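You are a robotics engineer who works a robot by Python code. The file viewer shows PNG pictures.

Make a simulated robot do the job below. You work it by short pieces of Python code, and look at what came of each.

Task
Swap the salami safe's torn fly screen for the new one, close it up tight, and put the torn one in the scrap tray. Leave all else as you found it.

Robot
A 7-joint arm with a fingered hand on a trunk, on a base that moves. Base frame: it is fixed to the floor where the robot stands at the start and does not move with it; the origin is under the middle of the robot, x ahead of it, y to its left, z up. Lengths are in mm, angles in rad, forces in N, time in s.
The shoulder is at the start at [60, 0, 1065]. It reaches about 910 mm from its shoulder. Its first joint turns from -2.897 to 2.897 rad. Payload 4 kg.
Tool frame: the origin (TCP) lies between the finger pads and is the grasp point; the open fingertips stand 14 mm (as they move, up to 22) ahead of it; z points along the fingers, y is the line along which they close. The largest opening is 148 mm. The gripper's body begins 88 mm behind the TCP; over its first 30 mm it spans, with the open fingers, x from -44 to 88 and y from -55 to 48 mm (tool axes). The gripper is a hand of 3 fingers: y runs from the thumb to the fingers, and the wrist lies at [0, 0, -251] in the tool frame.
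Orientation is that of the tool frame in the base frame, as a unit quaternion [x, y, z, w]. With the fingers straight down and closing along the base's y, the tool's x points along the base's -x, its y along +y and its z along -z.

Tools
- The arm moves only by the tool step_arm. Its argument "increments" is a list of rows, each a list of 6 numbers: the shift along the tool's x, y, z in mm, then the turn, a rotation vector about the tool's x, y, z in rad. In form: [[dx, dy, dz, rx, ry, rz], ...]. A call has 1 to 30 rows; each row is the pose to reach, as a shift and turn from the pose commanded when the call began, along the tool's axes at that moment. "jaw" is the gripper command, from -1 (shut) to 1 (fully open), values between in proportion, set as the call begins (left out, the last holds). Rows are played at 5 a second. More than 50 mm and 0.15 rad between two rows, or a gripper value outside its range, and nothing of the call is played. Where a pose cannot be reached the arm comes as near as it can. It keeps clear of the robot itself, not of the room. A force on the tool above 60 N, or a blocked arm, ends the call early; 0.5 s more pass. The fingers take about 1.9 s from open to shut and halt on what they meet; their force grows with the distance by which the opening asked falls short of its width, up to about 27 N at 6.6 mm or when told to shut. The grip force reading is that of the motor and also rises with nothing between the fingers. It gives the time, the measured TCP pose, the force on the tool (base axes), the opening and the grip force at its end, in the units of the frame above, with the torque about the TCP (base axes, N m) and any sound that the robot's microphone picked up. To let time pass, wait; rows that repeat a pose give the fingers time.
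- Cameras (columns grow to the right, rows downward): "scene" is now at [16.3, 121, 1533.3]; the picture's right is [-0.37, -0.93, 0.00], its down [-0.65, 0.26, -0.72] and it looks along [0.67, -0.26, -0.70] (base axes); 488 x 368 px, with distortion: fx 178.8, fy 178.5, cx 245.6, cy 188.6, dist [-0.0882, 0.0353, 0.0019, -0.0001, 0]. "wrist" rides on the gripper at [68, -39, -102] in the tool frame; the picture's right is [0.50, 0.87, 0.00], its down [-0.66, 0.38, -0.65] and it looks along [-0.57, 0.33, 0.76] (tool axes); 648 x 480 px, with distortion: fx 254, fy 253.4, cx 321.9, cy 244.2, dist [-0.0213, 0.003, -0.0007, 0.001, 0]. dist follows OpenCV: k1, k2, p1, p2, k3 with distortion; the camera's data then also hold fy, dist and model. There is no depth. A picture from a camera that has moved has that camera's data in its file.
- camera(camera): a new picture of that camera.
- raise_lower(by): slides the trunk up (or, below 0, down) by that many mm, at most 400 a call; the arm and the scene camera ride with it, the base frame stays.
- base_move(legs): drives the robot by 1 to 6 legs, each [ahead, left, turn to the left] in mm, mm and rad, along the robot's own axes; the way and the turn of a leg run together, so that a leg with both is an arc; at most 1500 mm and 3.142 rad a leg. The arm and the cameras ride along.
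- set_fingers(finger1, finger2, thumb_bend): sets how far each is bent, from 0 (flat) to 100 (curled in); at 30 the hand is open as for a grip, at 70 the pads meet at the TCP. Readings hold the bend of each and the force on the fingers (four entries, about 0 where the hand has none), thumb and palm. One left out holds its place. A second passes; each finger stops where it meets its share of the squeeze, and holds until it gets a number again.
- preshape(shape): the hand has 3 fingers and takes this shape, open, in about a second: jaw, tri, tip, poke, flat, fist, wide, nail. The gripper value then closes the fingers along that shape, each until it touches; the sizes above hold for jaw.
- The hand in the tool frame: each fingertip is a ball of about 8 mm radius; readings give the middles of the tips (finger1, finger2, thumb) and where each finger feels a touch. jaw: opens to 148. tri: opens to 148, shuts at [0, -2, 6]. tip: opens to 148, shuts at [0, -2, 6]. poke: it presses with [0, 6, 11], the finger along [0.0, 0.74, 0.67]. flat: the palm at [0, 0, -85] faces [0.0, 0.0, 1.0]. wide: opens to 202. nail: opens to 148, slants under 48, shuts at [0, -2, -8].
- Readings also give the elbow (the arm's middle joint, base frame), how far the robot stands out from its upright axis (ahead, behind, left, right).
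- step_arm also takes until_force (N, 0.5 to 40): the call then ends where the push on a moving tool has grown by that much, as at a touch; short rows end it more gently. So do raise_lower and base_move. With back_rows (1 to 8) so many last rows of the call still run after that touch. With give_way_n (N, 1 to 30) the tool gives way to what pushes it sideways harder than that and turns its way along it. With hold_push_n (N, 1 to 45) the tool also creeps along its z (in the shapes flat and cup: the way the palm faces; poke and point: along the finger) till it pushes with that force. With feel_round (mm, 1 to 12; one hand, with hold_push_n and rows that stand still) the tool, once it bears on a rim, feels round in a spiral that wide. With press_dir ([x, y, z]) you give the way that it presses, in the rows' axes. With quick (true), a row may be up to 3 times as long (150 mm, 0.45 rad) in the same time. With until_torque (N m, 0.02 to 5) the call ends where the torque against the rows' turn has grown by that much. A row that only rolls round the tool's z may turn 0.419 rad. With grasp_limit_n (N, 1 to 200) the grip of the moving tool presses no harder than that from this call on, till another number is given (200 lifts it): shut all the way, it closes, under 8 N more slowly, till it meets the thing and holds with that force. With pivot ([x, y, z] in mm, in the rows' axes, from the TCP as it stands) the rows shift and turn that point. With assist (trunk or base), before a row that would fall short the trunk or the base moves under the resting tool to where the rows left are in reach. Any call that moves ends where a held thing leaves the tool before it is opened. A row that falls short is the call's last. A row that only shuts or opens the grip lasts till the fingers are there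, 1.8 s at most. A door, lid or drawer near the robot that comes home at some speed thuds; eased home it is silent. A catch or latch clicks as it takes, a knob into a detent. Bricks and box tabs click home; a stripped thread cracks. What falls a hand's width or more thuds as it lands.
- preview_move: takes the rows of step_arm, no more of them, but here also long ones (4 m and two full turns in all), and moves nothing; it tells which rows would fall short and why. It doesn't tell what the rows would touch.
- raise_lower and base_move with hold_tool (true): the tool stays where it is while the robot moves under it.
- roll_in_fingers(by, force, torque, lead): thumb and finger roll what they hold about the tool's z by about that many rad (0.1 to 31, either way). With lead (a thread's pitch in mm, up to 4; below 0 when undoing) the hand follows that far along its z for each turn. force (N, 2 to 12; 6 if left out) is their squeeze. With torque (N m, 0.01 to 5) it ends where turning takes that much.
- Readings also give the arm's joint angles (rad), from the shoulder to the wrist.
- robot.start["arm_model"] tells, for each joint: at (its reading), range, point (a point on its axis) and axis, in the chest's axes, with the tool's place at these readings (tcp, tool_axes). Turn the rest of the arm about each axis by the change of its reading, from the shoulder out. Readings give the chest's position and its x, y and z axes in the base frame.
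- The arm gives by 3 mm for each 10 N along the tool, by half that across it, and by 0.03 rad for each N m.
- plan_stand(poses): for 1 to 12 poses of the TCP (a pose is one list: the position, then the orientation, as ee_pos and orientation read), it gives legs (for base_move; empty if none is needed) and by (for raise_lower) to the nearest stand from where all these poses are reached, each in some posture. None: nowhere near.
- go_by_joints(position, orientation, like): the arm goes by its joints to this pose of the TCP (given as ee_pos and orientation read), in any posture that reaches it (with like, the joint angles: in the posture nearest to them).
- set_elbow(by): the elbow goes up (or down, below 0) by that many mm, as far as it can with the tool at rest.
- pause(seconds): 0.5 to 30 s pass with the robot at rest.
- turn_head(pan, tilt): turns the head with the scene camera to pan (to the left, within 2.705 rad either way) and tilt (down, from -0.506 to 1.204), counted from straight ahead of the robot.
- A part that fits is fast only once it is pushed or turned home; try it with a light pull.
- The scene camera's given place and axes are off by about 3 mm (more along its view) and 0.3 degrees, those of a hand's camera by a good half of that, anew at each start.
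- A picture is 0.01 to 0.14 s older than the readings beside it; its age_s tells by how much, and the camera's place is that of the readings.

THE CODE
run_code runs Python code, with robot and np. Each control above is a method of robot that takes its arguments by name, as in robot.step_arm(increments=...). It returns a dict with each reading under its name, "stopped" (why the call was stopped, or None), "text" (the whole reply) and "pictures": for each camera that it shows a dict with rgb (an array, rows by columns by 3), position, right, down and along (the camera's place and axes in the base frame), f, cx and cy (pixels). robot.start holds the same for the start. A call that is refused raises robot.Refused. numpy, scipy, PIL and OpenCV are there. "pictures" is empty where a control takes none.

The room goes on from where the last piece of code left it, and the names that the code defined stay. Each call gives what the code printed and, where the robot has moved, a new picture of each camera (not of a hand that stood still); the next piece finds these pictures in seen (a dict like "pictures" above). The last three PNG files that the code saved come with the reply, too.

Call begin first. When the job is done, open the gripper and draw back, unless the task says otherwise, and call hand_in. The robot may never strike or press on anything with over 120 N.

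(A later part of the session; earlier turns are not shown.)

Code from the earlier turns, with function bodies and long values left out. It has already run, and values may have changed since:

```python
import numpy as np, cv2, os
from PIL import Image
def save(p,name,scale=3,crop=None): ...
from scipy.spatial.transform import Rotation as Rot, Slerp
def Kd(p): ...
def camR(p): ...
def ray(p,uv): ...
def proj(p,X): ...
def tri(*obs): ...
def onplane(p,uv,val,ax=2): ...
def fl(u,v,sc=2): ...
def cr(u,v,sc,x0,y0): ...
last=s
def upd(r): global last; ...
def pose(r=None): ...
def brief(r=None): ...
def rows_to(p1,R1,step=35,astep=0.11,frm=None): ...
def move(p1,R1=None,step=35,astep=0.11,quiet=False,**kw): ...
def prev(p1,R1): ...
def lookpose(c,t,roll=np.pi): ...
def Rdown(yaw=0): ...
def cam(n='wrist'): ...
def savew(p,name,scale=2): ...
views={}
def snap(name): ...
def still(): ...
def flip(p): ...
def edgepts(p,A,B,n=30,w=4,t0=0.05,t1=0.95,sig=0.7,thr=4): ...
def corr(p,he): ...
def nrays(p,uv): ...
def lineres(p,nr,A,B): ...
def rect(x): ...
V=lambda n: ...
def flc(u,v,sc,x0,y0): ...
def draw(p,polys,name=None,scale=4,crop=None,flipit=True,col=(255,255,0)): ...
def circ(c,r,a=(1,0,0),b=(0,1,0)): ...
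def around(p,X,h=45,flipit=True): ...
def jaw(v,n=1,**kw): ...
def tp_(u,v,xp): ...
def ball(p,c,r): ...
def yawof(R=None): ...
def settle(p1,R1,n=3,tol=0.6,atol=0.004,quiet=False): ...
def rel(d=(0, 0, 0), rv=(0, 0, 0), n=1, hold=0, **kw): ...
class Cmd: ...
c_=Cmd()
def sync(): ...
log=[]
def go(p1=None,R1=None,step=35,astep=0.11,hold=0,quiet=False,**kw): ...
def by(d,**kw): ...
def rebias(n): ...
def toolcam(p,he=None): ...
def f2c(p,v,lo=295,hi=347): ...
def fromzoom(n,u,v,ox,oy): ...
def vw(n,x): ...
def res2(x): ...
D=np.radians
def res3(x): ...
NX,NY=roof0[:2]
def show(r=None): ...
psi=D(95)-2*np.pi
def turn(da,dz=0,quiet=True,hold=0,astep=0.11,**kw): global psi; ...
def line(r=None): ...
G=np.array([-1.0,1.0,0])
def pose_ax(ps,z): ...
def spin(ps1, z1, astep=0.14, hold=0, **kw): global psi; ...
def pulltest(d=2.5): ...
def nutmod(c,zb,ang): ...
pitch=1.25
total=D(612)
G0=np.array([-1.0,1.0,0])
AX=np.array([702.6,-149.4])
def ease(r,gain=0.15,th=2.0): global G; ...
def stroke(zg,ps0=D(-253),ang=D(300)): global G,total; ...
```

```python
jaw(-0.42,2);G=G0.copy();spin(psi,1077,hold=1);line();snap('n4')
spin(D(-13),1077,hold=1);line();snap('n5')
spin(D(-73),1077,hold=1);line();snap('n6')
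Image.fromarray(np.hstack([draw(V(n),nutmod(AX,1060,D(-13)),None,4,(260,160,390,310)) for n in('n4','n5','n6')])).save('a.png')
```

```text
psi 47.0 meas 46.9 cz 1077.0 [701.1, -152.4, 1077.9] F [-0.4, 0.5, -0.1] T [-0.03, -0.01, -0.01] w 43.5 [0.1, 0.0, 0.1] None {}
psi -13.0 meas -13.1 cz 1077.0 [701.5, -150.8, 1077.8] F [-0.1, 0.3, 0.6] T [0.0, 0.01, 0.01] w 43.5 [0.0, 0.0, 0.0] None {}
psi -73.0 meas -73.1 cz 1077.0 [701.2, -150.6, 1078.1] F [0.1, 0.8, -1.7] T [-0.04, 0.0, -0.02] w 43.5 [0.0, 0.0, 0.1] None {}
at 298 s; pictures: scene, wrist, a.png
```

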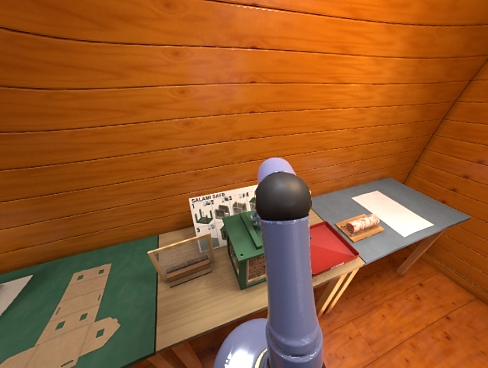

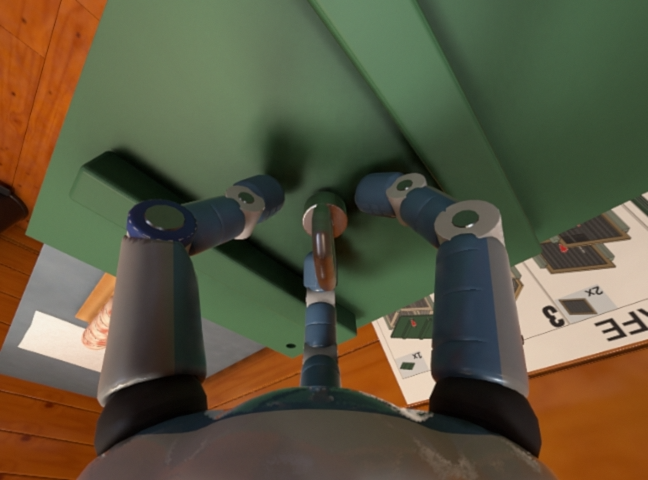

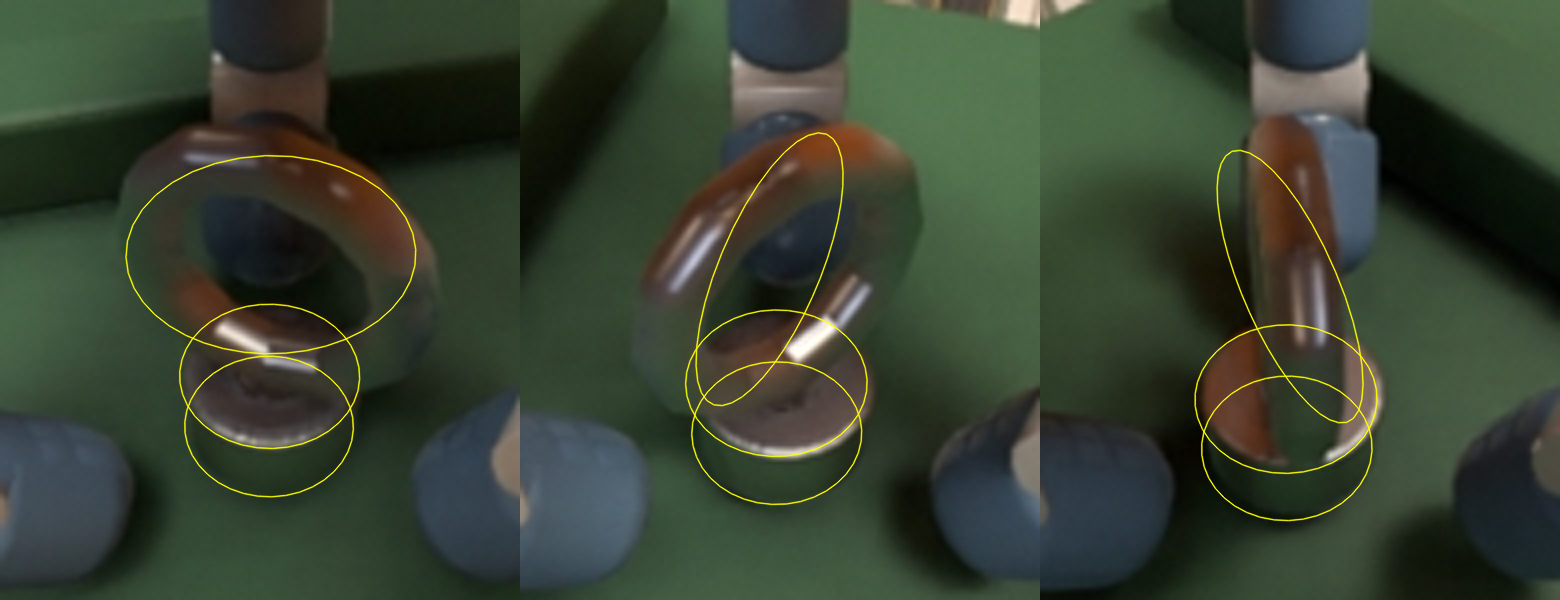

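```python
total=D(1484)
def stroke(ps0=D(-281),ang=D(300)):
    global total,G
    zg=1055+total/2/np.pi*pitch+12.3
    jaw(-0.35,2);G=G0.copy();spin(ps0,max(c_.p[2],zg));
    G=G0+[0.6,0,0];spin(ps0,zg,hold=1);line()
    jaw(-1,3,grasp_limit_n=16);line();show()
    for k in range(10):
        r=spin(psi+ang/10,c_.p[2]+pitch*ang/10/2/np.pi,hold=1);total+=ang/10
        if k%2: line()
        if r['stopped'] or np.linalg.norm(r['wrist_force'])>9: line();break
        ease(r,0.12,3.0)
    show();print('total',np.degrees(total),G)
    df=pulltest(2.5);line();show();return df
ims=[]
for k in range(2):
    df=stroke();ims.append(draw(snap('tmp'),[],None,4,(260,160,390,310)))
    if last['wrist_force'][2]>-3.5: break
    by([0,0,-2.5],quiet=True)
Image.fromarray(np.hstack(ims)).save('a.png')
```

```text
psi -281.0 meas 79.0 cz 1072.5 [704.1, -149.9, 1070.7] F [-1.0, 0.5, 0.0] T [-0.01, -0.02, 0.03] w 48.9 [0.1, 0.0, 0.0] None {}
psi -281.0 meas 79.0 cz 1072.5 [703.3, -150.9, 1070.2] F [0.3, -1.1, 1.3] T [0.02, 0.03, 0.03] w 18.3 [15.3, 15.1, 14.5] None {}
    {'finger forces': [15.3, 15.1, 0.0, 0.0, 14.5, 0.0], 'fingertips': [[15.0, 8.7, 6.5], [-14.5, 9.5, 5.7], [0.2, -14.4, 5.1]], 'touch': [[10.2, 6.5, 6.4], [-10.6, 6.2, 5.9], [0.3, -10.2, 4.9]]}
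psi -221.0 meas 139.1 cz 1072.7 [704.2, -149.1, 1070.3] F [3.1, 0.7, 1.4] T [0.03, -0.02, -0.04] w 18.2 [12.6, 15.6, 15.3] None {}
psi -161.0 meas -160.7 cz 1072.9 [702.9, -147.2, 1072.0] F [2.6, 1.6, -1.2] T [-0.03, -0.03, -0.03] w 18.4 [14.8, 16.1, 12.9] None {}
psi -101.0 meas -100.9 cz 1073.1 [700.6, -148.6, 1071.0] F [1.5, 1.2, -0.2] T [0.0, -0.02, -0.05] w 17.9 [15.2, 17.0, 11.9] None {}
psi -41.0 meas -41.0 cz 1073.3 [700.5, -149.4, 1072.0] F [1.3, -1.0, -2.7] T [-0.06, -0.04, -0.03] w 17.9 [13.5, 17.9, 10.9] None {}
psi 19.0 meas 18.9 cz 1073.5 [701.3, -153.5, 1071.8] F [2.8, 0.7, -4.1] T [0.04, -0.04, -0.07] w 17.2 [13.0, 17.6, 10.4] None {}
    {'finger forces': [13.0, 17.6, 0.2, 0.0, 10.4, 0.1], 'fingertips': [[13.7, 8.9, 5.1], [-16.1, 9.9, 6.0], [0.3, -15.2, 5.1]], 'touch': [[7.8, 7.8, 5.3], [-11.9, 7.0, 5.8], [-0.3, -9.4, 5.5]]}
total 1783.9999999999998 [-2.28  1.47  0.  ]
pull -3.9 -5.3
psi 19.0 meas 18.9 cz 1076.0 [701.5, -153.6, 1072.1] F [1.5, 2.6, -5.3] T [0.06, 0.02, -0.03] w 16.8 [13.3, 17.4, 9.8] None {}
    {'finger forces': [13.3, 17.4, 0.0, 0.0, 9.8, 0.0], 'fingertips': [[13.7, 8.9, 5.1], [-16.1, 9.9, 6.0], [0.3, -15.2, 5.1]], 'touch': [[7.9, 7.8, 6.7], [-12.0, 7.4, 6.5], [-0.2, -9.5, 5.3]]}
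psi -281.0 meas 79.0 cz 1073.5 [703.4, -151.4, 1073.3] F [0.4, 0.8, -0.5] T [0.0, 0.0, 0.02] w 48.0 [0.0, 0.1, 0.1] None {}
psi -281.0 meas 79.0 cz 1073.5 [705.0, -152.1, 1073.3] F [-0.4, -0.6, -0.6] T [0.0, 0.01, -0.04] w 18.6 [14.3, 14.1, 13.0] None {}
    {'finger forces': [14.3, 14.1, 0.1, 0.0, 13.0, 0.0], 'fingertips': [[13.5, 8.6, 5.7], [-15.6, 9.0, 5.9], [-0.5, -16.5, 5.3]], 'touch': [[9.6, 4.6, 5.8], [-11.0, 7.5, 6.2], [-1.1, -10.3, 4.8]]}
psi -221.0 meas 139.1 cz 1073.7 [704.8, -149.5, 1072.8] F [2.7, -0.4, 0.3] T [-0.02, -0.05, -0.02] w 17.8 [13.9, 16.4, 13.9] None {}
psi -161.0 meas -160.5 cz 1073.9 [703.9, -147.2, 1074.2] F [2.6, 2.5, 0.0] T [0.04, 0.0, 0.02] w 17.7 [14.2, 16.5, 14.2] None {}
psi -101.0 meas -100.7 cz 1074.1 [701.6, -147.1, 1073.5] F [1.3, 2.8, 0.0] T [0.01, -0.03, -0.03] w 18.7 [14.5, 16.9, 11.8] None {}
psi -41.0 meas -40.7 cz 1074.3 [700.1, -149.9, 1074.2] F [0.4, 1.2, -0.9] T [0.02, 0.03, 0.0] w 18.7 [14.7, 17.7, 10.3] None {}
psi 19.0 meas 18.9 cz 1074.5 [702.0, -152.6, 1074.0] F [0.1, 0.5, -0.4] T [0.02, 0.0, -0.01] w 17.4 [13.0, 17.8, 9.9] None {}
    {'finger forces': [13.0, 17.8, 0.1, 0.0, 9.9, 0.0], 'fingertips': [[11.6, 7.4, 5.8], [-16.3, 10.1, 6.4], [-0.3, -14.6, 5.5]], 'touch': [[7.6, 6.4, 6.0], [-12.0, 7.5, 6.9], [-2.1, -10.3, 5.5]]}
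total 2084.000000000001 [-1.9  1.6  0. ]
pull 0.3 -0.7
psi 19.0 meas 18.8 cz 1077.0 [701.7, -151.9, 1076.8] F [-0.2, 0.7, -0.7] T [0.0, 0.0, 0.01] w 17.9 [13.1, 17.6, 9.7] None {}
    {'finger forces': [13.1, 17.6, 0.0, 0.0, 9.7, 0.0], 'fingertips': [[11.6, 7.4, 5.8], [-16.5, 11.0, 5.9], [-0.3, -14.6, 5.5]], 'touch': [[7.1, 5.6, 6.3], [-12.0, 8.6, 5.8], [-1.6, -9.8, 5.2]]}
at 348 s; pictures: scene, wrist, a.png
```

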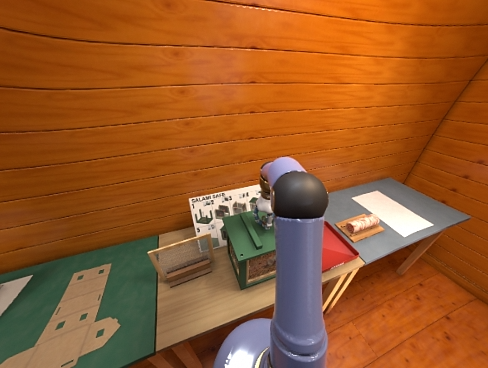

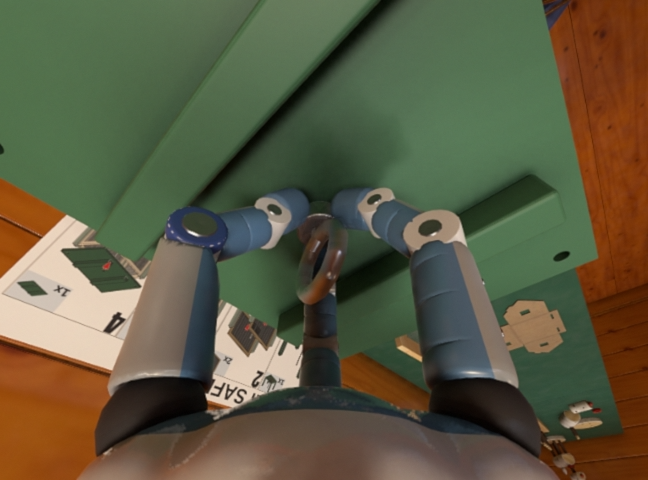

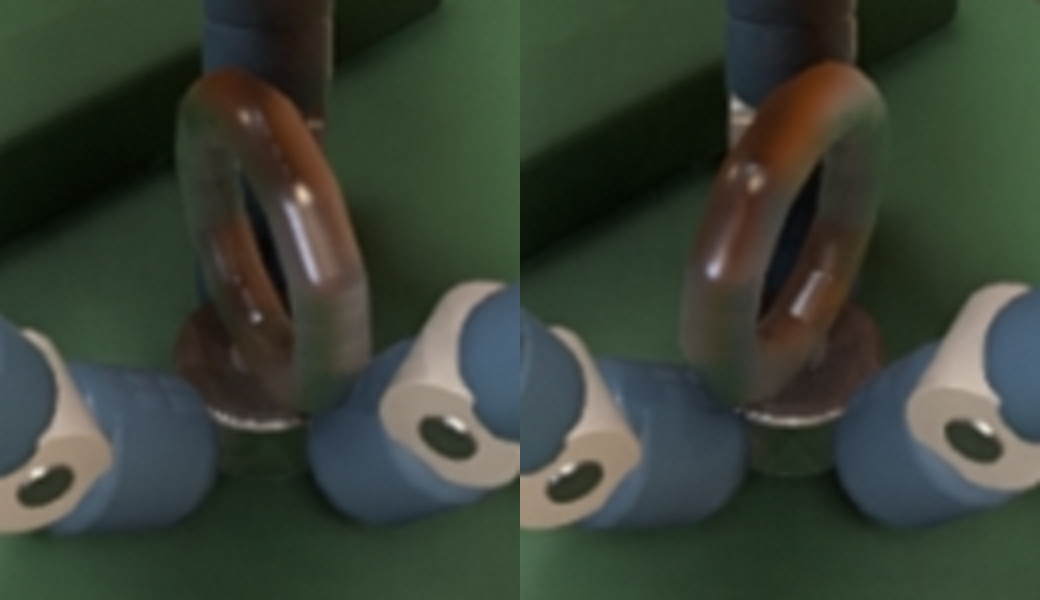

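```python
snap('nutfree');nutfree_pose=(c_.p.copy(),c_.R.copy())
for k in range(4):
    by([0,0,2.5],quiet=True,hold=1);line()
    if last['wrist_force'][2]<-4: break
else:
    by([0,0,30],step=8);still();line();show()
p=snap('n7');draw(V('n7'),[circ((AX[0],AX[1],1055),4),circ((AX[0],AX[1],1062),4)],'a.png',6,(230,160,420,340))
```

```text
psi 19.0 meas 18.8 cz 1079.5 [700.7, -152.5, 1077.6] F [0.2, -0.1, -0.6] T [0.01, -0.01, 0.02] w 17.9 [13.7, 18.0, 10.4] None {}
psi 19.0 meas 18.8 cz 1082.0 [701.3, -152.5, 1080.9] F [-0.2, 0.3, -0.8] T [-0.02, 0.02, -0.01] w 18.8 [13.7, 18.1, 10.0] None {}
psi 19.0 meas 18.8 cz 1084.5 [701.5, -153.1, 1083.3] F [-0.4, 0.2, -1.5] T [-0.02, -0.01, 0.01] w 18.8 [13.4, 17.9, 10.0] None {}
psi 19.0 meas 18.8 cz 1087.0 [700.7, -153.3, 1085.4] F [-0.2, 0.6, -0.4] T [0.03, 0.0, 0.03] w 19.4 [13.2, 18.1, 10.6] None {}
t 352.7 pos [ 702.  -152.4 1116.7] z [ 0.  0. -1.] y [-0.32  0.95  0.  ] F [0.1, -0.5, -0.3] T [0.0, 0.02, 0.02] w 19.3 g 16.0 stop None
psi 19.0 meas 18.8 cz 1117.0 [702.0, -152.4, 1116.7] F [0.4, -0.4, -0.5] T [-0.04, 0.01, 0.01] w 18.1 [12.6, 18.3, 10.9] None {}
    {'finger forces': [12.6, 18.3, 0.0, 0.0, 10.9, 0.0], 'fingertips': [[12.5, 8.2, 6.1], [-15.5, 9.1, 4.9], [-0.3, -14.6, 5.5]], 'touch': [[8.1, 6.0, 6.3], [-12.5, 6.1, 5.0], [-2.1, -10.0, 4.7]]}
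at 353 s; pictures: scene, wrist, a.png
```

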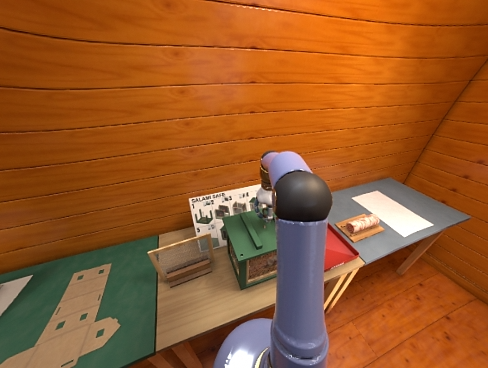

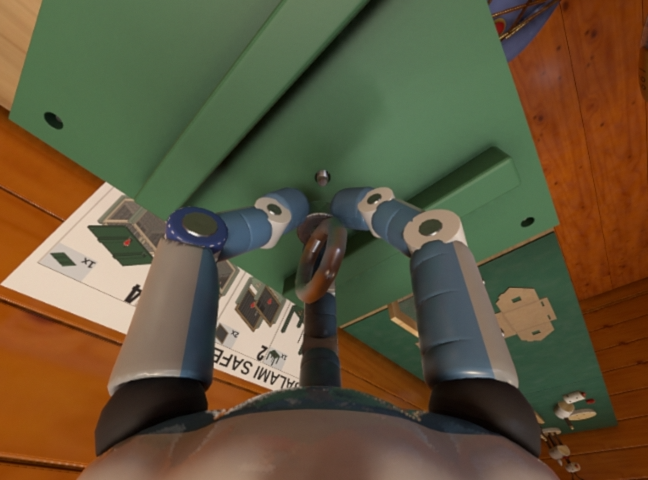

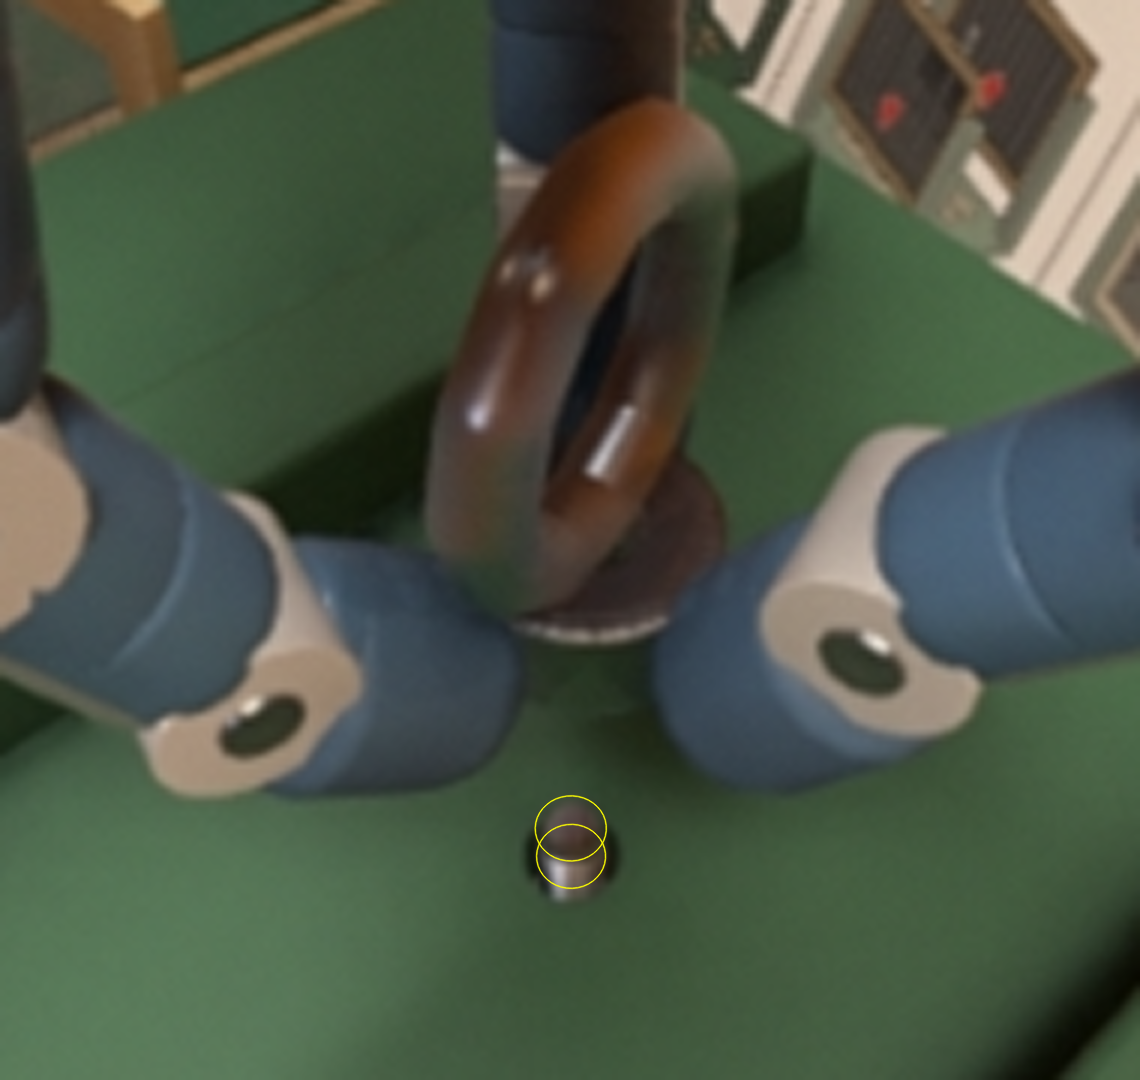

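```python
by([0,0,60]);go([560,150,1200],Rdown(D(-30)));still();snap('t1')
go([540,330,1120],Rdown(D(-30)));still();snap('t2');line()
savew(views['t1'],'a.png');savew(views['t2'],'b.png')
```

```text
t 354.1 pos [ 701.8 -151.2 1176.1] z [ 0.  0. -1.] y [-0.32  0.95 -0.  ] F [0.3, 0.2, 0.5] T [0.02, -0.02, 0.0] w 18.2 g 16.3 stop None
t 356.7 pos [ 560.6  147.5 1198.1] z [ 0. -0. -1.] y [0.5  0.87 0.  ] F [-0.1, -0.5, -0.3] T [0.0, -0.03, 0.02] w 18.1 g 15.8 stop None
t 359.1 pos [ 542.6  330.6 1122.6] z [-0. -0. -1.] y [ 0.5   0.87 -0.  ] F [0.4, -0.1, -1.8] T [-0.01, 0.0, -0.02] w 18.1 g 15.6 stop None
psi 19.0 meas -29.9 cz 1120.0 [542.8, 330.3, 1122.7] F [0.0, 0.2, -0.6] T [0.0, 0.02, 0.0] w 18.1 [12.5, 17.8, 10.8] None {}
at 360 s; pictures: scene, wrist, a.png, b.png
```

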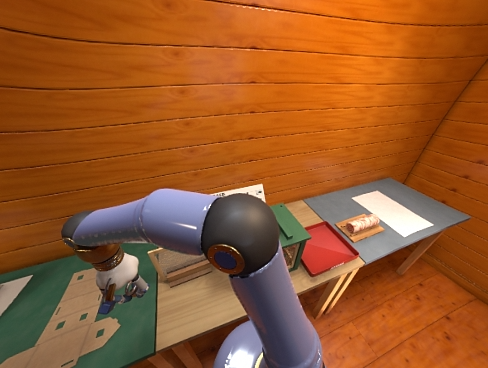

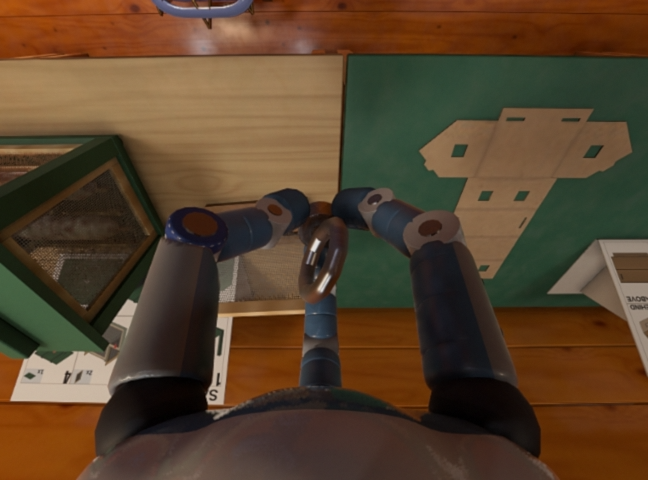

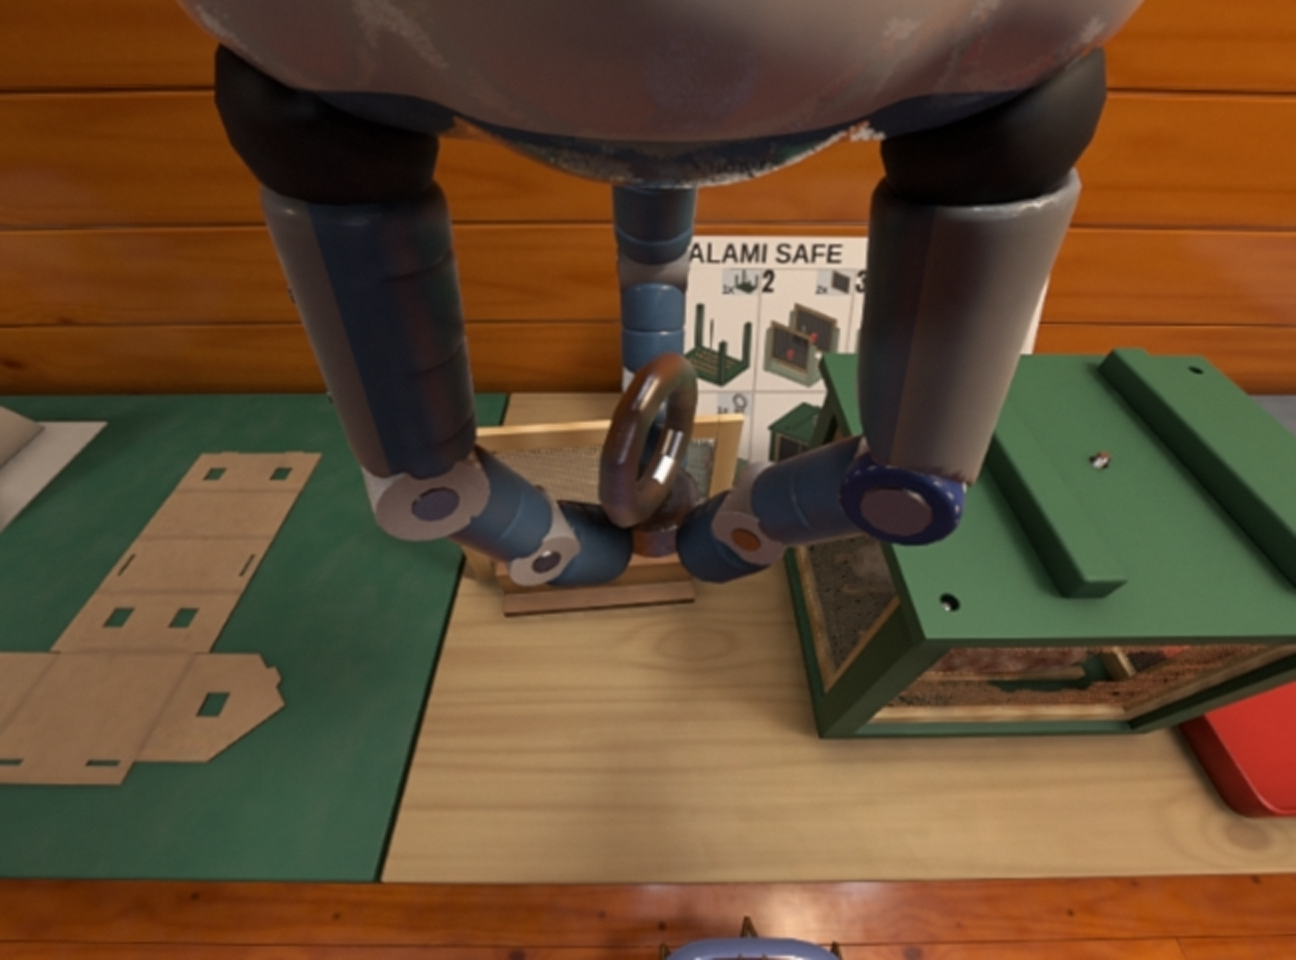

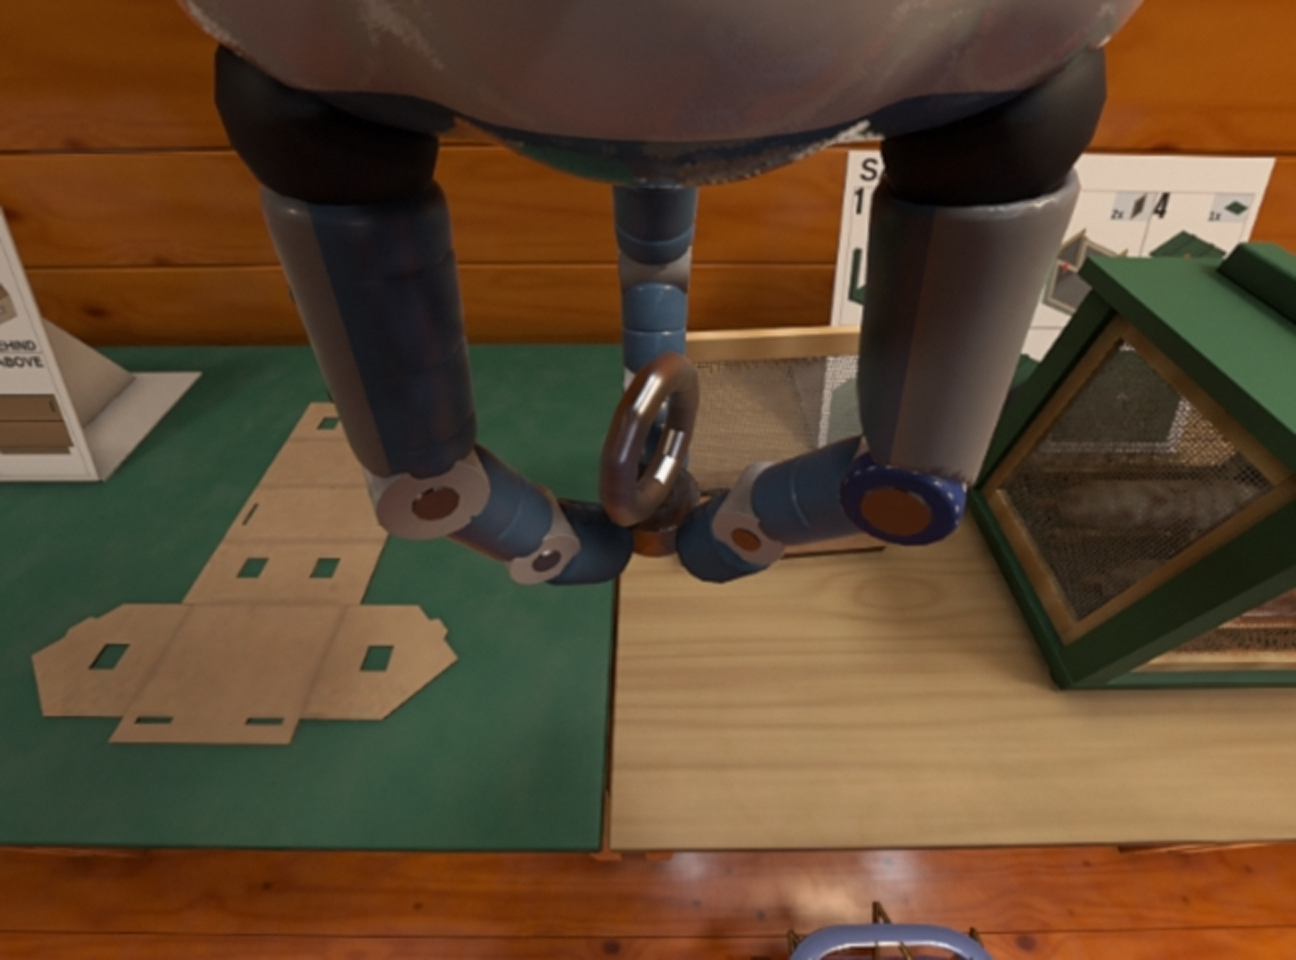

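```python
A,B=V('t1'),V('t2')
print('table FL',tri((A,fl(382,881)),(B,fl(611,849))))
print('card tip',tri((A,fl(285,703)),(B,fl(458,657))))
print('card corner',tri((A,fl(121,784)),(B,fl(290,743))))
print('stand FR',tri((A,fl(694,602)),(B,fl(885,549))))
print('safe FL',tri((A,fl(822,738)),(B,fl(1060,689))))
print('knot',tri((A,fl(692,643)),(B,fl(895,595))))
for uv in [(503,616),(694,602),(382,881),(1290,884)]: print(onplane(A,fl(*uv),799))
```

```text
table FL (array([492.64, 357.56, 798.21]), array([1.05, 1.05]))
card tip (array([623.9 , 493.56, 799.79]), array([1.06, 1.06]))
card corner (array([556.27, 606.03, 800.34]), array([0.52, 0.52]))
stand FR (array([727.24, 102.43, 802.6 ]), array([0.64, 0.64]))
safe FL (array([596.43,  -7.91, 794.44]), array([0.48, 0.48]))
knot (array([681.81, 106.34, 799.6 ]), array([2.45, 2.45]))
[713.72 303.97 799.  ]
[729.71 102.24 799.  ]
[493.66 357.38 799.  ]
[ 487.12 -353.9   799.  ]
at 360 s; pictures: none, as the robot has not moved
```

```python
NUTP=np.array([570,435.])
prev([570,435,812],Rdown(D(-30)))
go([570,435,1050]);go([570,435,850]);go([570,435,822],step=8,hold=1);line()
for k in range(16):
    r=by([0,0,-1],hold=1,quiet=True)
    if r['wrist_force'][2]>1.8 or r['stopped']: break
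line();show();snap('n8')
```

```text
every row is in reach
fingertips at the last pose, as now bent (base frame): [[562.0, 447.0, 803.0], [587.0, 435.0, 804.0], [561.0, 421.0, 804.0]]
t 360.9 pos [ 572.9  435.6 1047. ] z [-0.   -0.01 -1.  ] y [ 0.5   0.87 -0.01] F [-1.0, 0.1, -1.2] T [0.03, 0.0, 0.0] w 18.1 g 15.6 stop None
t 362.6 pos [570.5 433.7 847.7] z [-0. -0. -1.] y [ 0.5   0.87 -0.  ] F [-0.3, 0.8, -0.7] T [0.0, 0.0, -0.02] w 18.1 g 16.5 stop None
t 364.1 pos [572.2 435.6 819.7] z [-0. -0. -1.] y [ 0.5   0.87 -0.  ] F [0.4, -0.6, -0.8] T [-0.01, 0.03, -0.04] w 18.1 g 15.6 stop None
psi 19.0 meas -29.9 cz 822.0 [572.2, 435.6, 819.7] F [0.4, -0.6, -0.8] T [-0.01, 0.03, -0.04] w 18.1 [12.4, 17.0, 10.1] None {}
psi 19.0 meas -30.0 cz 815.0 [570.2, 434.8, 815.6] F [0.5, 0.3, 2.5] T [0.01, 0.0, 0.0] w 18.7 [16.6, 19.2, 11.1] None {}
    {'finger forces': [16.6, 19.2, 0.0, 0.1, 11.1, 0.0], 'fingertips': [[11.5, 7.7, 4.8], [-16.0, 10.4, 5.5], [-0.3, -14.6, 5.5]], 'touch': [[8.1, 6.0, 6.9], [-12.1, 8.2, 6.1], [-2.0, -9.8, 5.1]]}
at 370 s; pictures: scene, wrist
```

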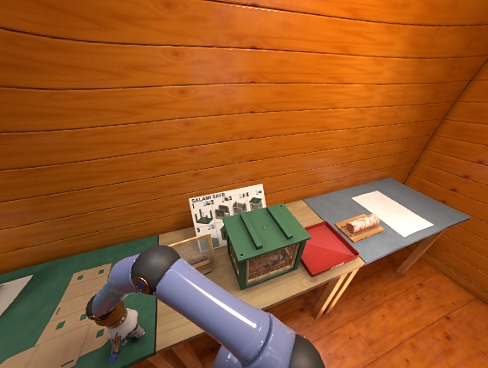

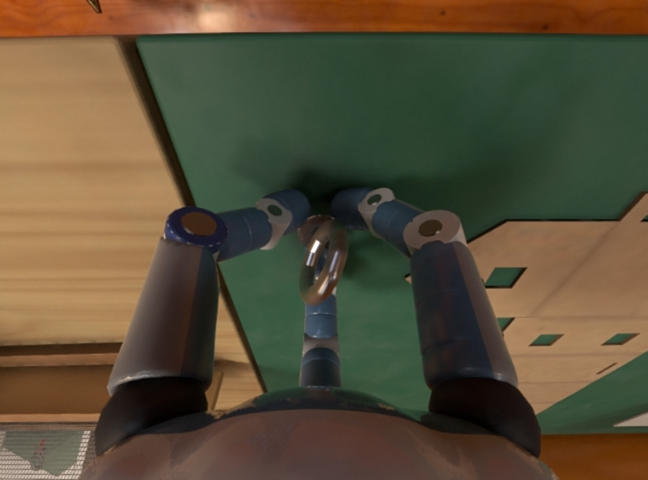

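```python
by([0,0,0.7],quiet=True)
jaw(-1,3,grasp_limit_n=2);line()
jaw(-0.6,3);line();jaw(-0.35,2);snap('n9')
by([0,0,70],step=10);still();snap('n10');savew(views['n10'],'a.png')
```

```text
psi 19.0 meas -29.9 cz 815.7 [571.3, 433.3, 816.0] F [1.2, -0.3, 3.0] T [0.03, -0.02, 0.01] w 19.6 [4.5, 5.4, 1.7] None {}
psi 19.0 meas -29.9 cz 815.7 [569.5, 433.6, 815.9] F [-0.7, -0.5, 2.6] T [0.01, -0.05, 0.01] w 29.6 [0.5, 2.0, 0.1] None {}
t 378.0 pos [569.1 432.9 884.1] z [ 0.  0. -1.] y [0.5  0.87 0.  ] F [-0.1, -0.5, 0.3] T [-0.01, 0.0, 0.0] w 49.9 g 0.0 stop None
at 379 s; pictures: scene, wrist, a.png
```

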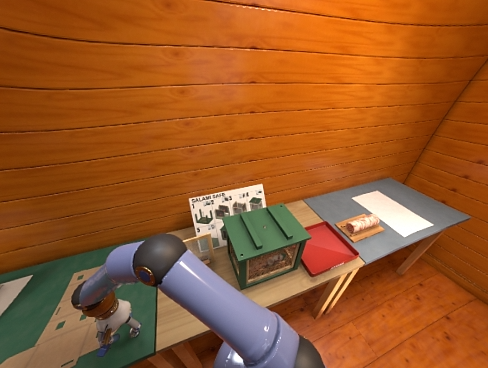

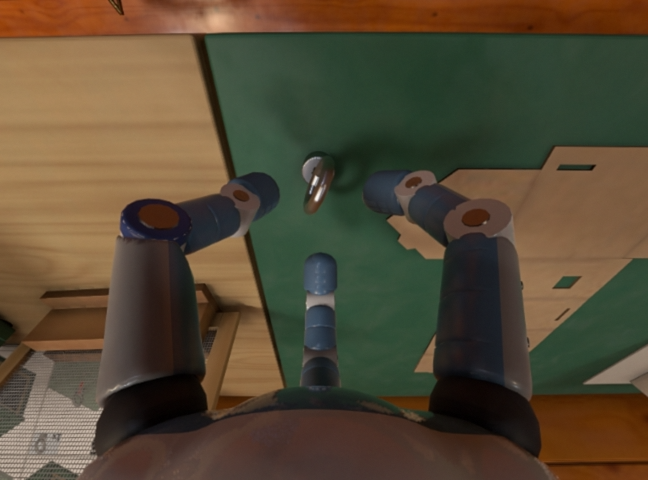

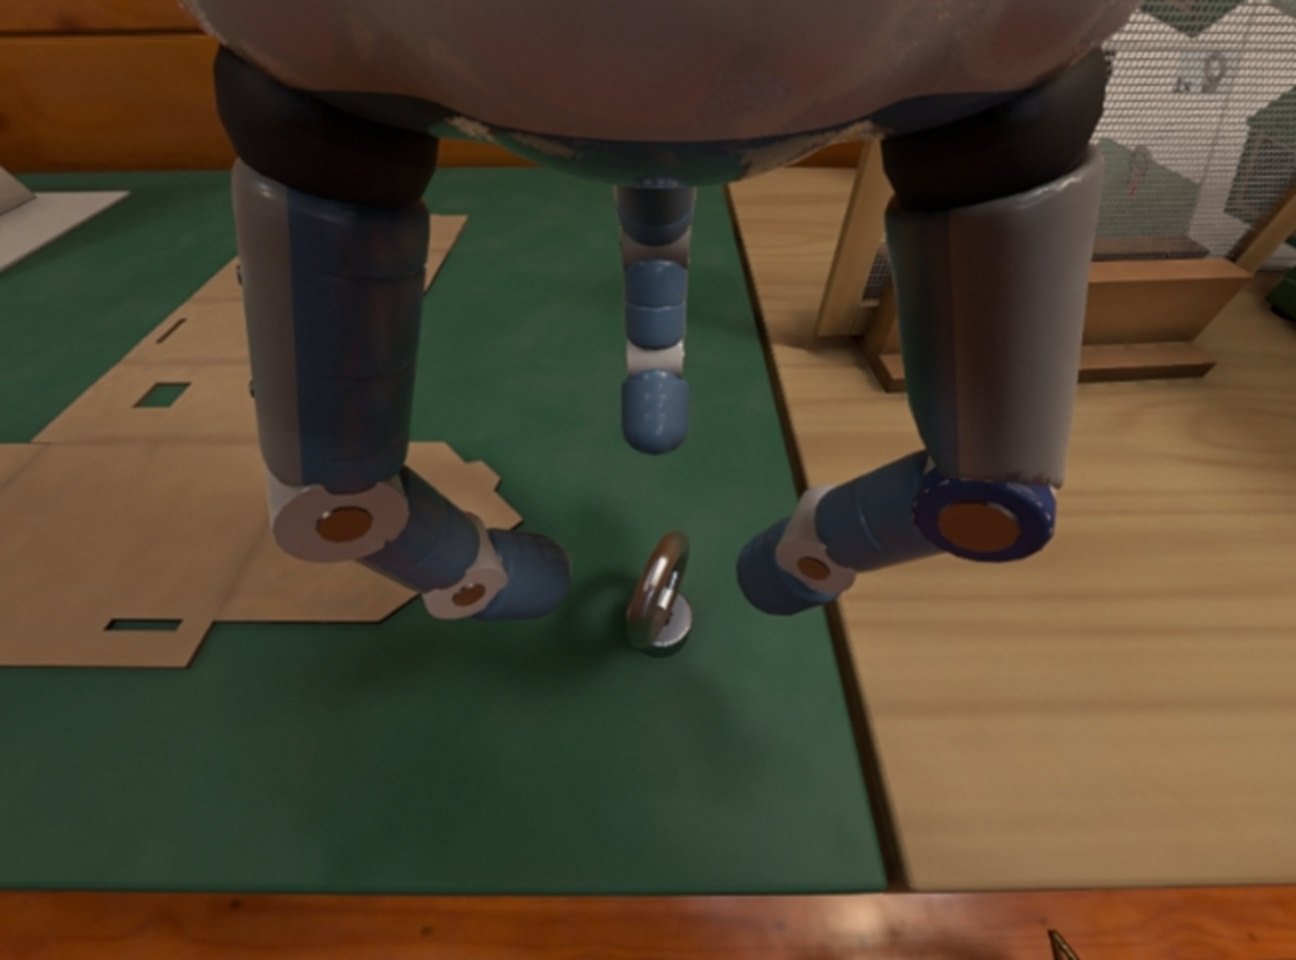

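```python
go([569,433,1000]);go([560,330,1150]);go([620,50,1200],Rdown(0),jaw=0.2)
log.clear()
go([703,-134,1160]);
for d in [(0,0,-10),(0,0,-10),(0,0,-10),(0,0,-10),(0,0,-10)]: by(d,quiet=True)
rebias(5);go([703,-134,1100],Rdown(0),hold=1);snap('b1')
def roofmod(cx,cy,z,yaw=0):
    Rz=Rot.from_rotvec([0,0,yaw]).as_matrix();o=np.array([cx,cy,z]);f=lambda P:np.array(P,float)@Rz.T+o
    m=[f([(-120,160,0),(-120,-160,0),(120,-160,0),(120,160,0),(-120,160,0)]),f(circ((0,0,0),5.2)),f(circ((-100,140,0),5.2)),f(circ((100,-140,0),5.2))]
    for sg in(1,-1):
        m+=[f([(-100,55*sg,20),(100,55*sg,20),(100,79*sg,20),(-100,79*sg,20),(-100,55*sg,20)]),f([(-100,55*sg,0),(100,55*sg,0)])]
    return m
draw(V('b1'),roofmod(NX,NY,1055),'a.png',2);draw(V('h1'),roofmod(NX,NY,1055),'b.png',4,(150,215,500,440))
```

```text
t 379.8 pos [570.4 433.3 998.2] z [ 0.  0. -1.] y [0.5  0.87 0.  ] F [0.2, -0.2, 0.7] T [-0.02, 0.02, 0.01] w 49.9 g 0.0 stop None
t 381.4 pos [ 559.2  329.3 1148.4] z [ 0.  0. -1.] y [0.5  0.87 0.  ] F [-0.3, -0.2, -0.4] T [-0.03, -0.02, 0.01] w 49.9 g 0.0 stop None
t 383.6 pos [ 619.2   51.5 1200.3] z [ 0.01 -0.   -1.  ] y [0. 1. 0.] F [-0.3, -0.3, 0.4] T [-0.01, -0.02, -0.03] w 87.0 g 0.1 stop None
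t 385.3 pos [ 700.7 -131.7 1158.7] z [ 0. -0. -1.] y [0. 1. 0.] F [0.6, -0.7, -1.0] T [-0.01, -0.02, 0.01] w 87.0 g 0.0 stop None
bias [-1.38  0.46 -0.62] [-0.11 -0.21 -0.23]
t 389.0 pos [ 703.2 -134.8 1100.6] z [ 0.  0. -1.] y [-0.  1.  0.] F [-0.1, 0.3, -0.2] T [-0.03, 0.02, 0.03] w 87.0 g 0.0 stop None
at 389 s; pictures: scene, wrist, a.png, b.png
```

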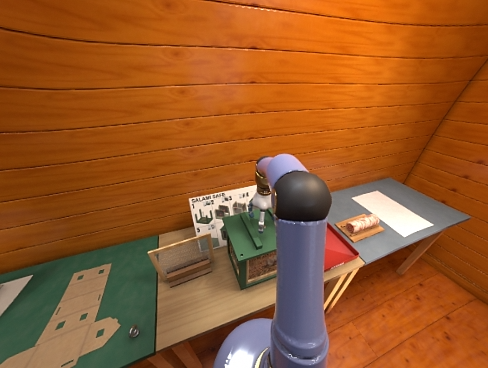

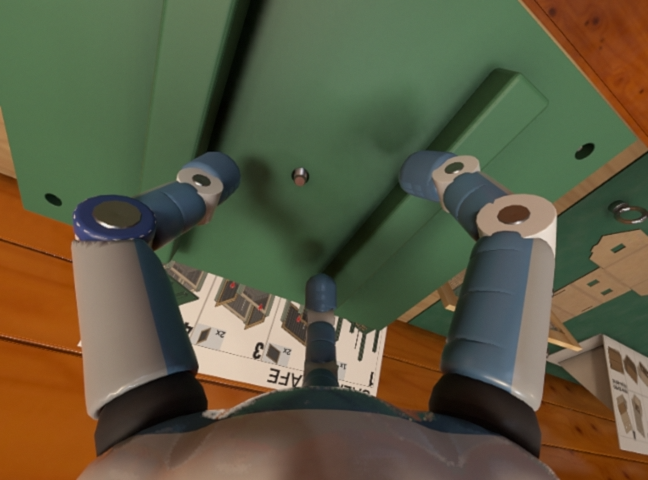

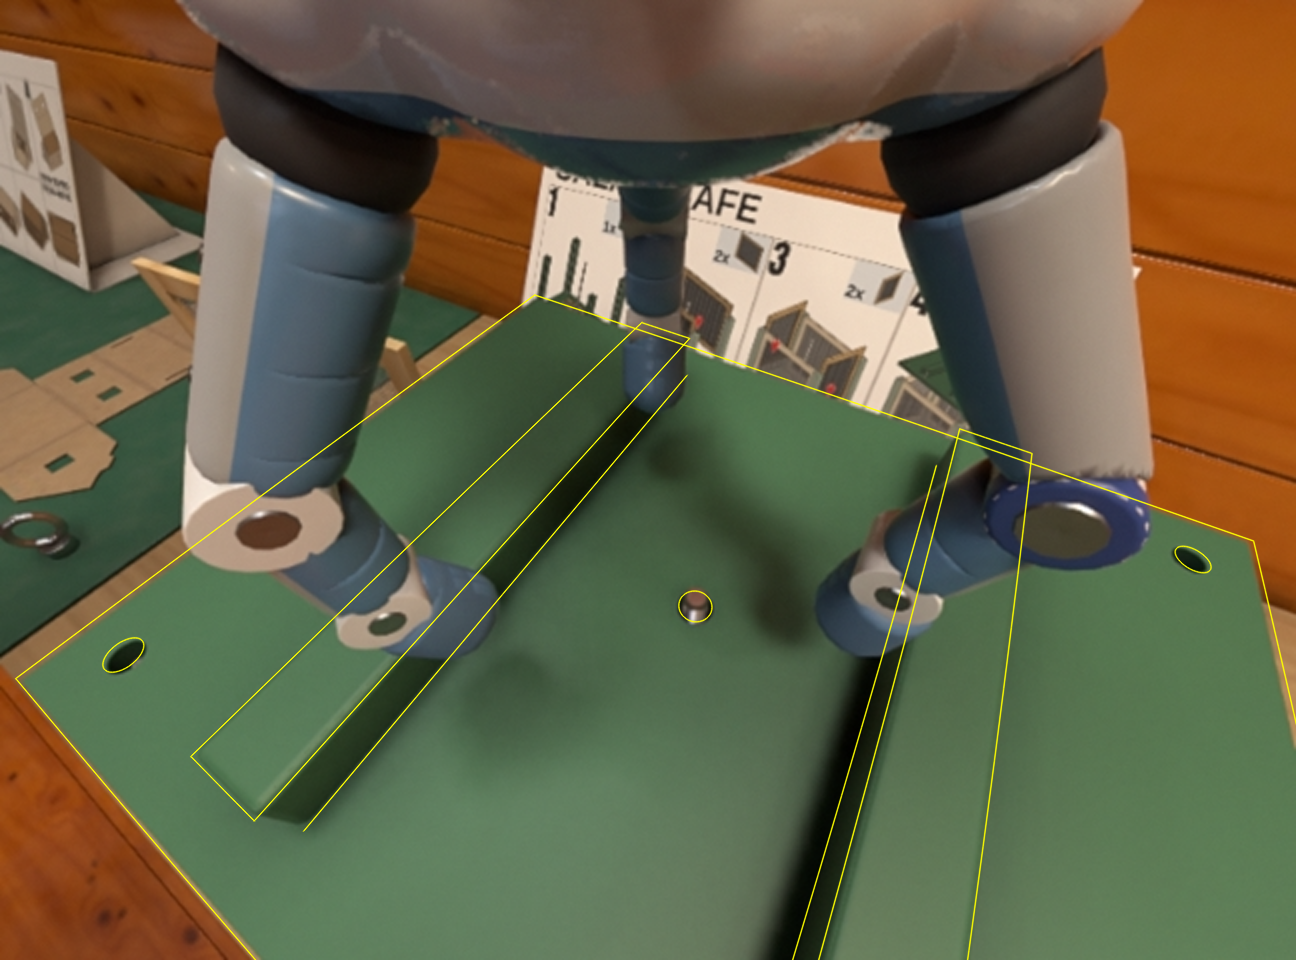

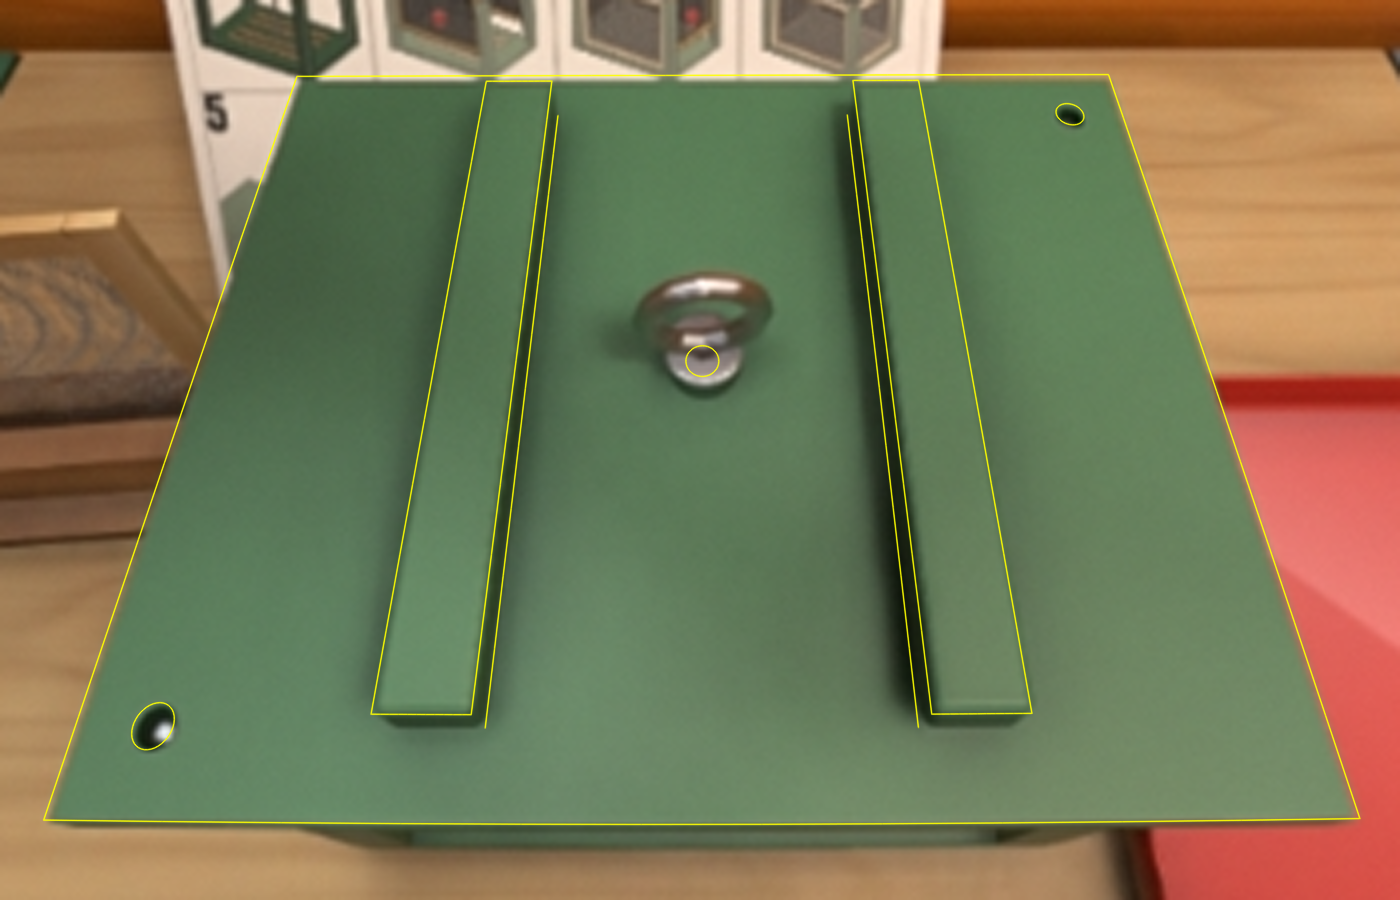

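```python
def wj(w): return w/74-1
go([703.1,-134,1072],step=8,hold=1);psi=0;line()
for w in [98,102,106,110,114]:
    jaw(wj(w),3,grasp_limit_n=200);line();show()
    if np.linalg.norm(last['wrist_force'])>6 or max(last['finger forces'])>8: break
```

```text
t 390.1 pos [ 703.1 -134.3 1072.5] z [-0. -0. -1.] y [-0.  1.  0.] F [-0.8, 1.0, -0.2] T [0.01, -0.02, 0.03] w 87.0 g 0.0 stop None
psi 0.0 meas 0.1 cz 1072.0 [703.1, -134.3, 1072.5] F [-0.8, 1.0, -0.2] T [0.01, -0.02, 0.03] w 87.0 [0.0, 0.0, 0.1] None {}
psi 0.0 meas 0.1 cz 1072.0 [703.2, -134.3, 1072.4] F [0.2, -0.3, -0.5] T [-0.01, 0.0, -0.01] w 95.8 [0.0, 0.3, 0.1] None {}
    {'finger forces': [0.0, 0.3, 0.1, 0.0, 0.1, 0.0], 'fingertips': [[50.2, 27.8, 4.6], [-49.3, 28.8, 6.3], [0.3, -56.5, 5.8]]}
psi 0.0 meas -0.0 cz 1072.0 [703.1, -134.6, 1072.5] F [0.1, -1.4, 0.1] T [0.02, -0.03, -0.04] w 100.9 [0.2, 0.8, 0.0] None {}
    {'finger forces': [0.2, 0.8, 0.0, 0.0, 0.0, 0.0], 'fingertips': [[50.5, 28.8, 5.8], [-51.3, 28.4, 6.3], [0.3, -58.5, 6.0]], 'touch': [None, [-56.0, 39.1, -4.4], None]}
psi 0.0 meas -0.0 cz 1072.0 [702.4, -133.9, 1072.6] F [-0.1, -2.9, 0.0] T [0.02, -0.07, -0.06] w 105.5 [0.2, 2.3, 0.2] None {}
    {'finger forces': [0.2, 2.3, 0.0, 0.1, 0.2, 0.0], 'fingertips': [[51.9, 29.6, 6.6], [-54.4, 30.2, 5.8], [-0.1, -61.7, 5.7]], 'touch': [None, [-57.3, 39.9, -3.1], None]}
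psi 0.0 meas 0.1 cz 1072.0 [702.4, -133.7, 1072.9] F [0.4, -1.0, 1.7] T [-0.06, 0.0, -0.09] w 109.5 [2.6, 4.0, 5.0] None {}
    {'finger forces': [2.6, 4.0, 0.0, 0.0, 5.0, 0.0], 'fingertips': [[54.8, 30.0, 5.8], [-54.4, 30.2, 5.8], [-0.1, -61.7, 5.7]], 'touch': [[58.1, 39.9, -3.1], [-56.6, 39.7, -2.4], [-0.1, -69.8, -3.4]]}
psi 0.0 meas 0.1 cz 1072.0 [702.4, -133.4, 1072.9] F [-0.4, -1.1, 0.7] T [-0.05, -0.03, -0.1] w 110.7 [7.9, 9.2, 16.5] None {}
    {'finger forces': [7.9, 9.2, 0.1, 0.1, 16.5, 0.0], 'fingertips': [[54.8, 30.0, 5.8], [-56.3, 31.1, 6.6], [0.2, -61.6, 5.9]], 'touch': [[57.8, 40.4, -3.7], [-59.2, 39.6, -3.2], [-0.1, -70.6, -3.8]]}
at 397 s; pictures: scene, wrist
```

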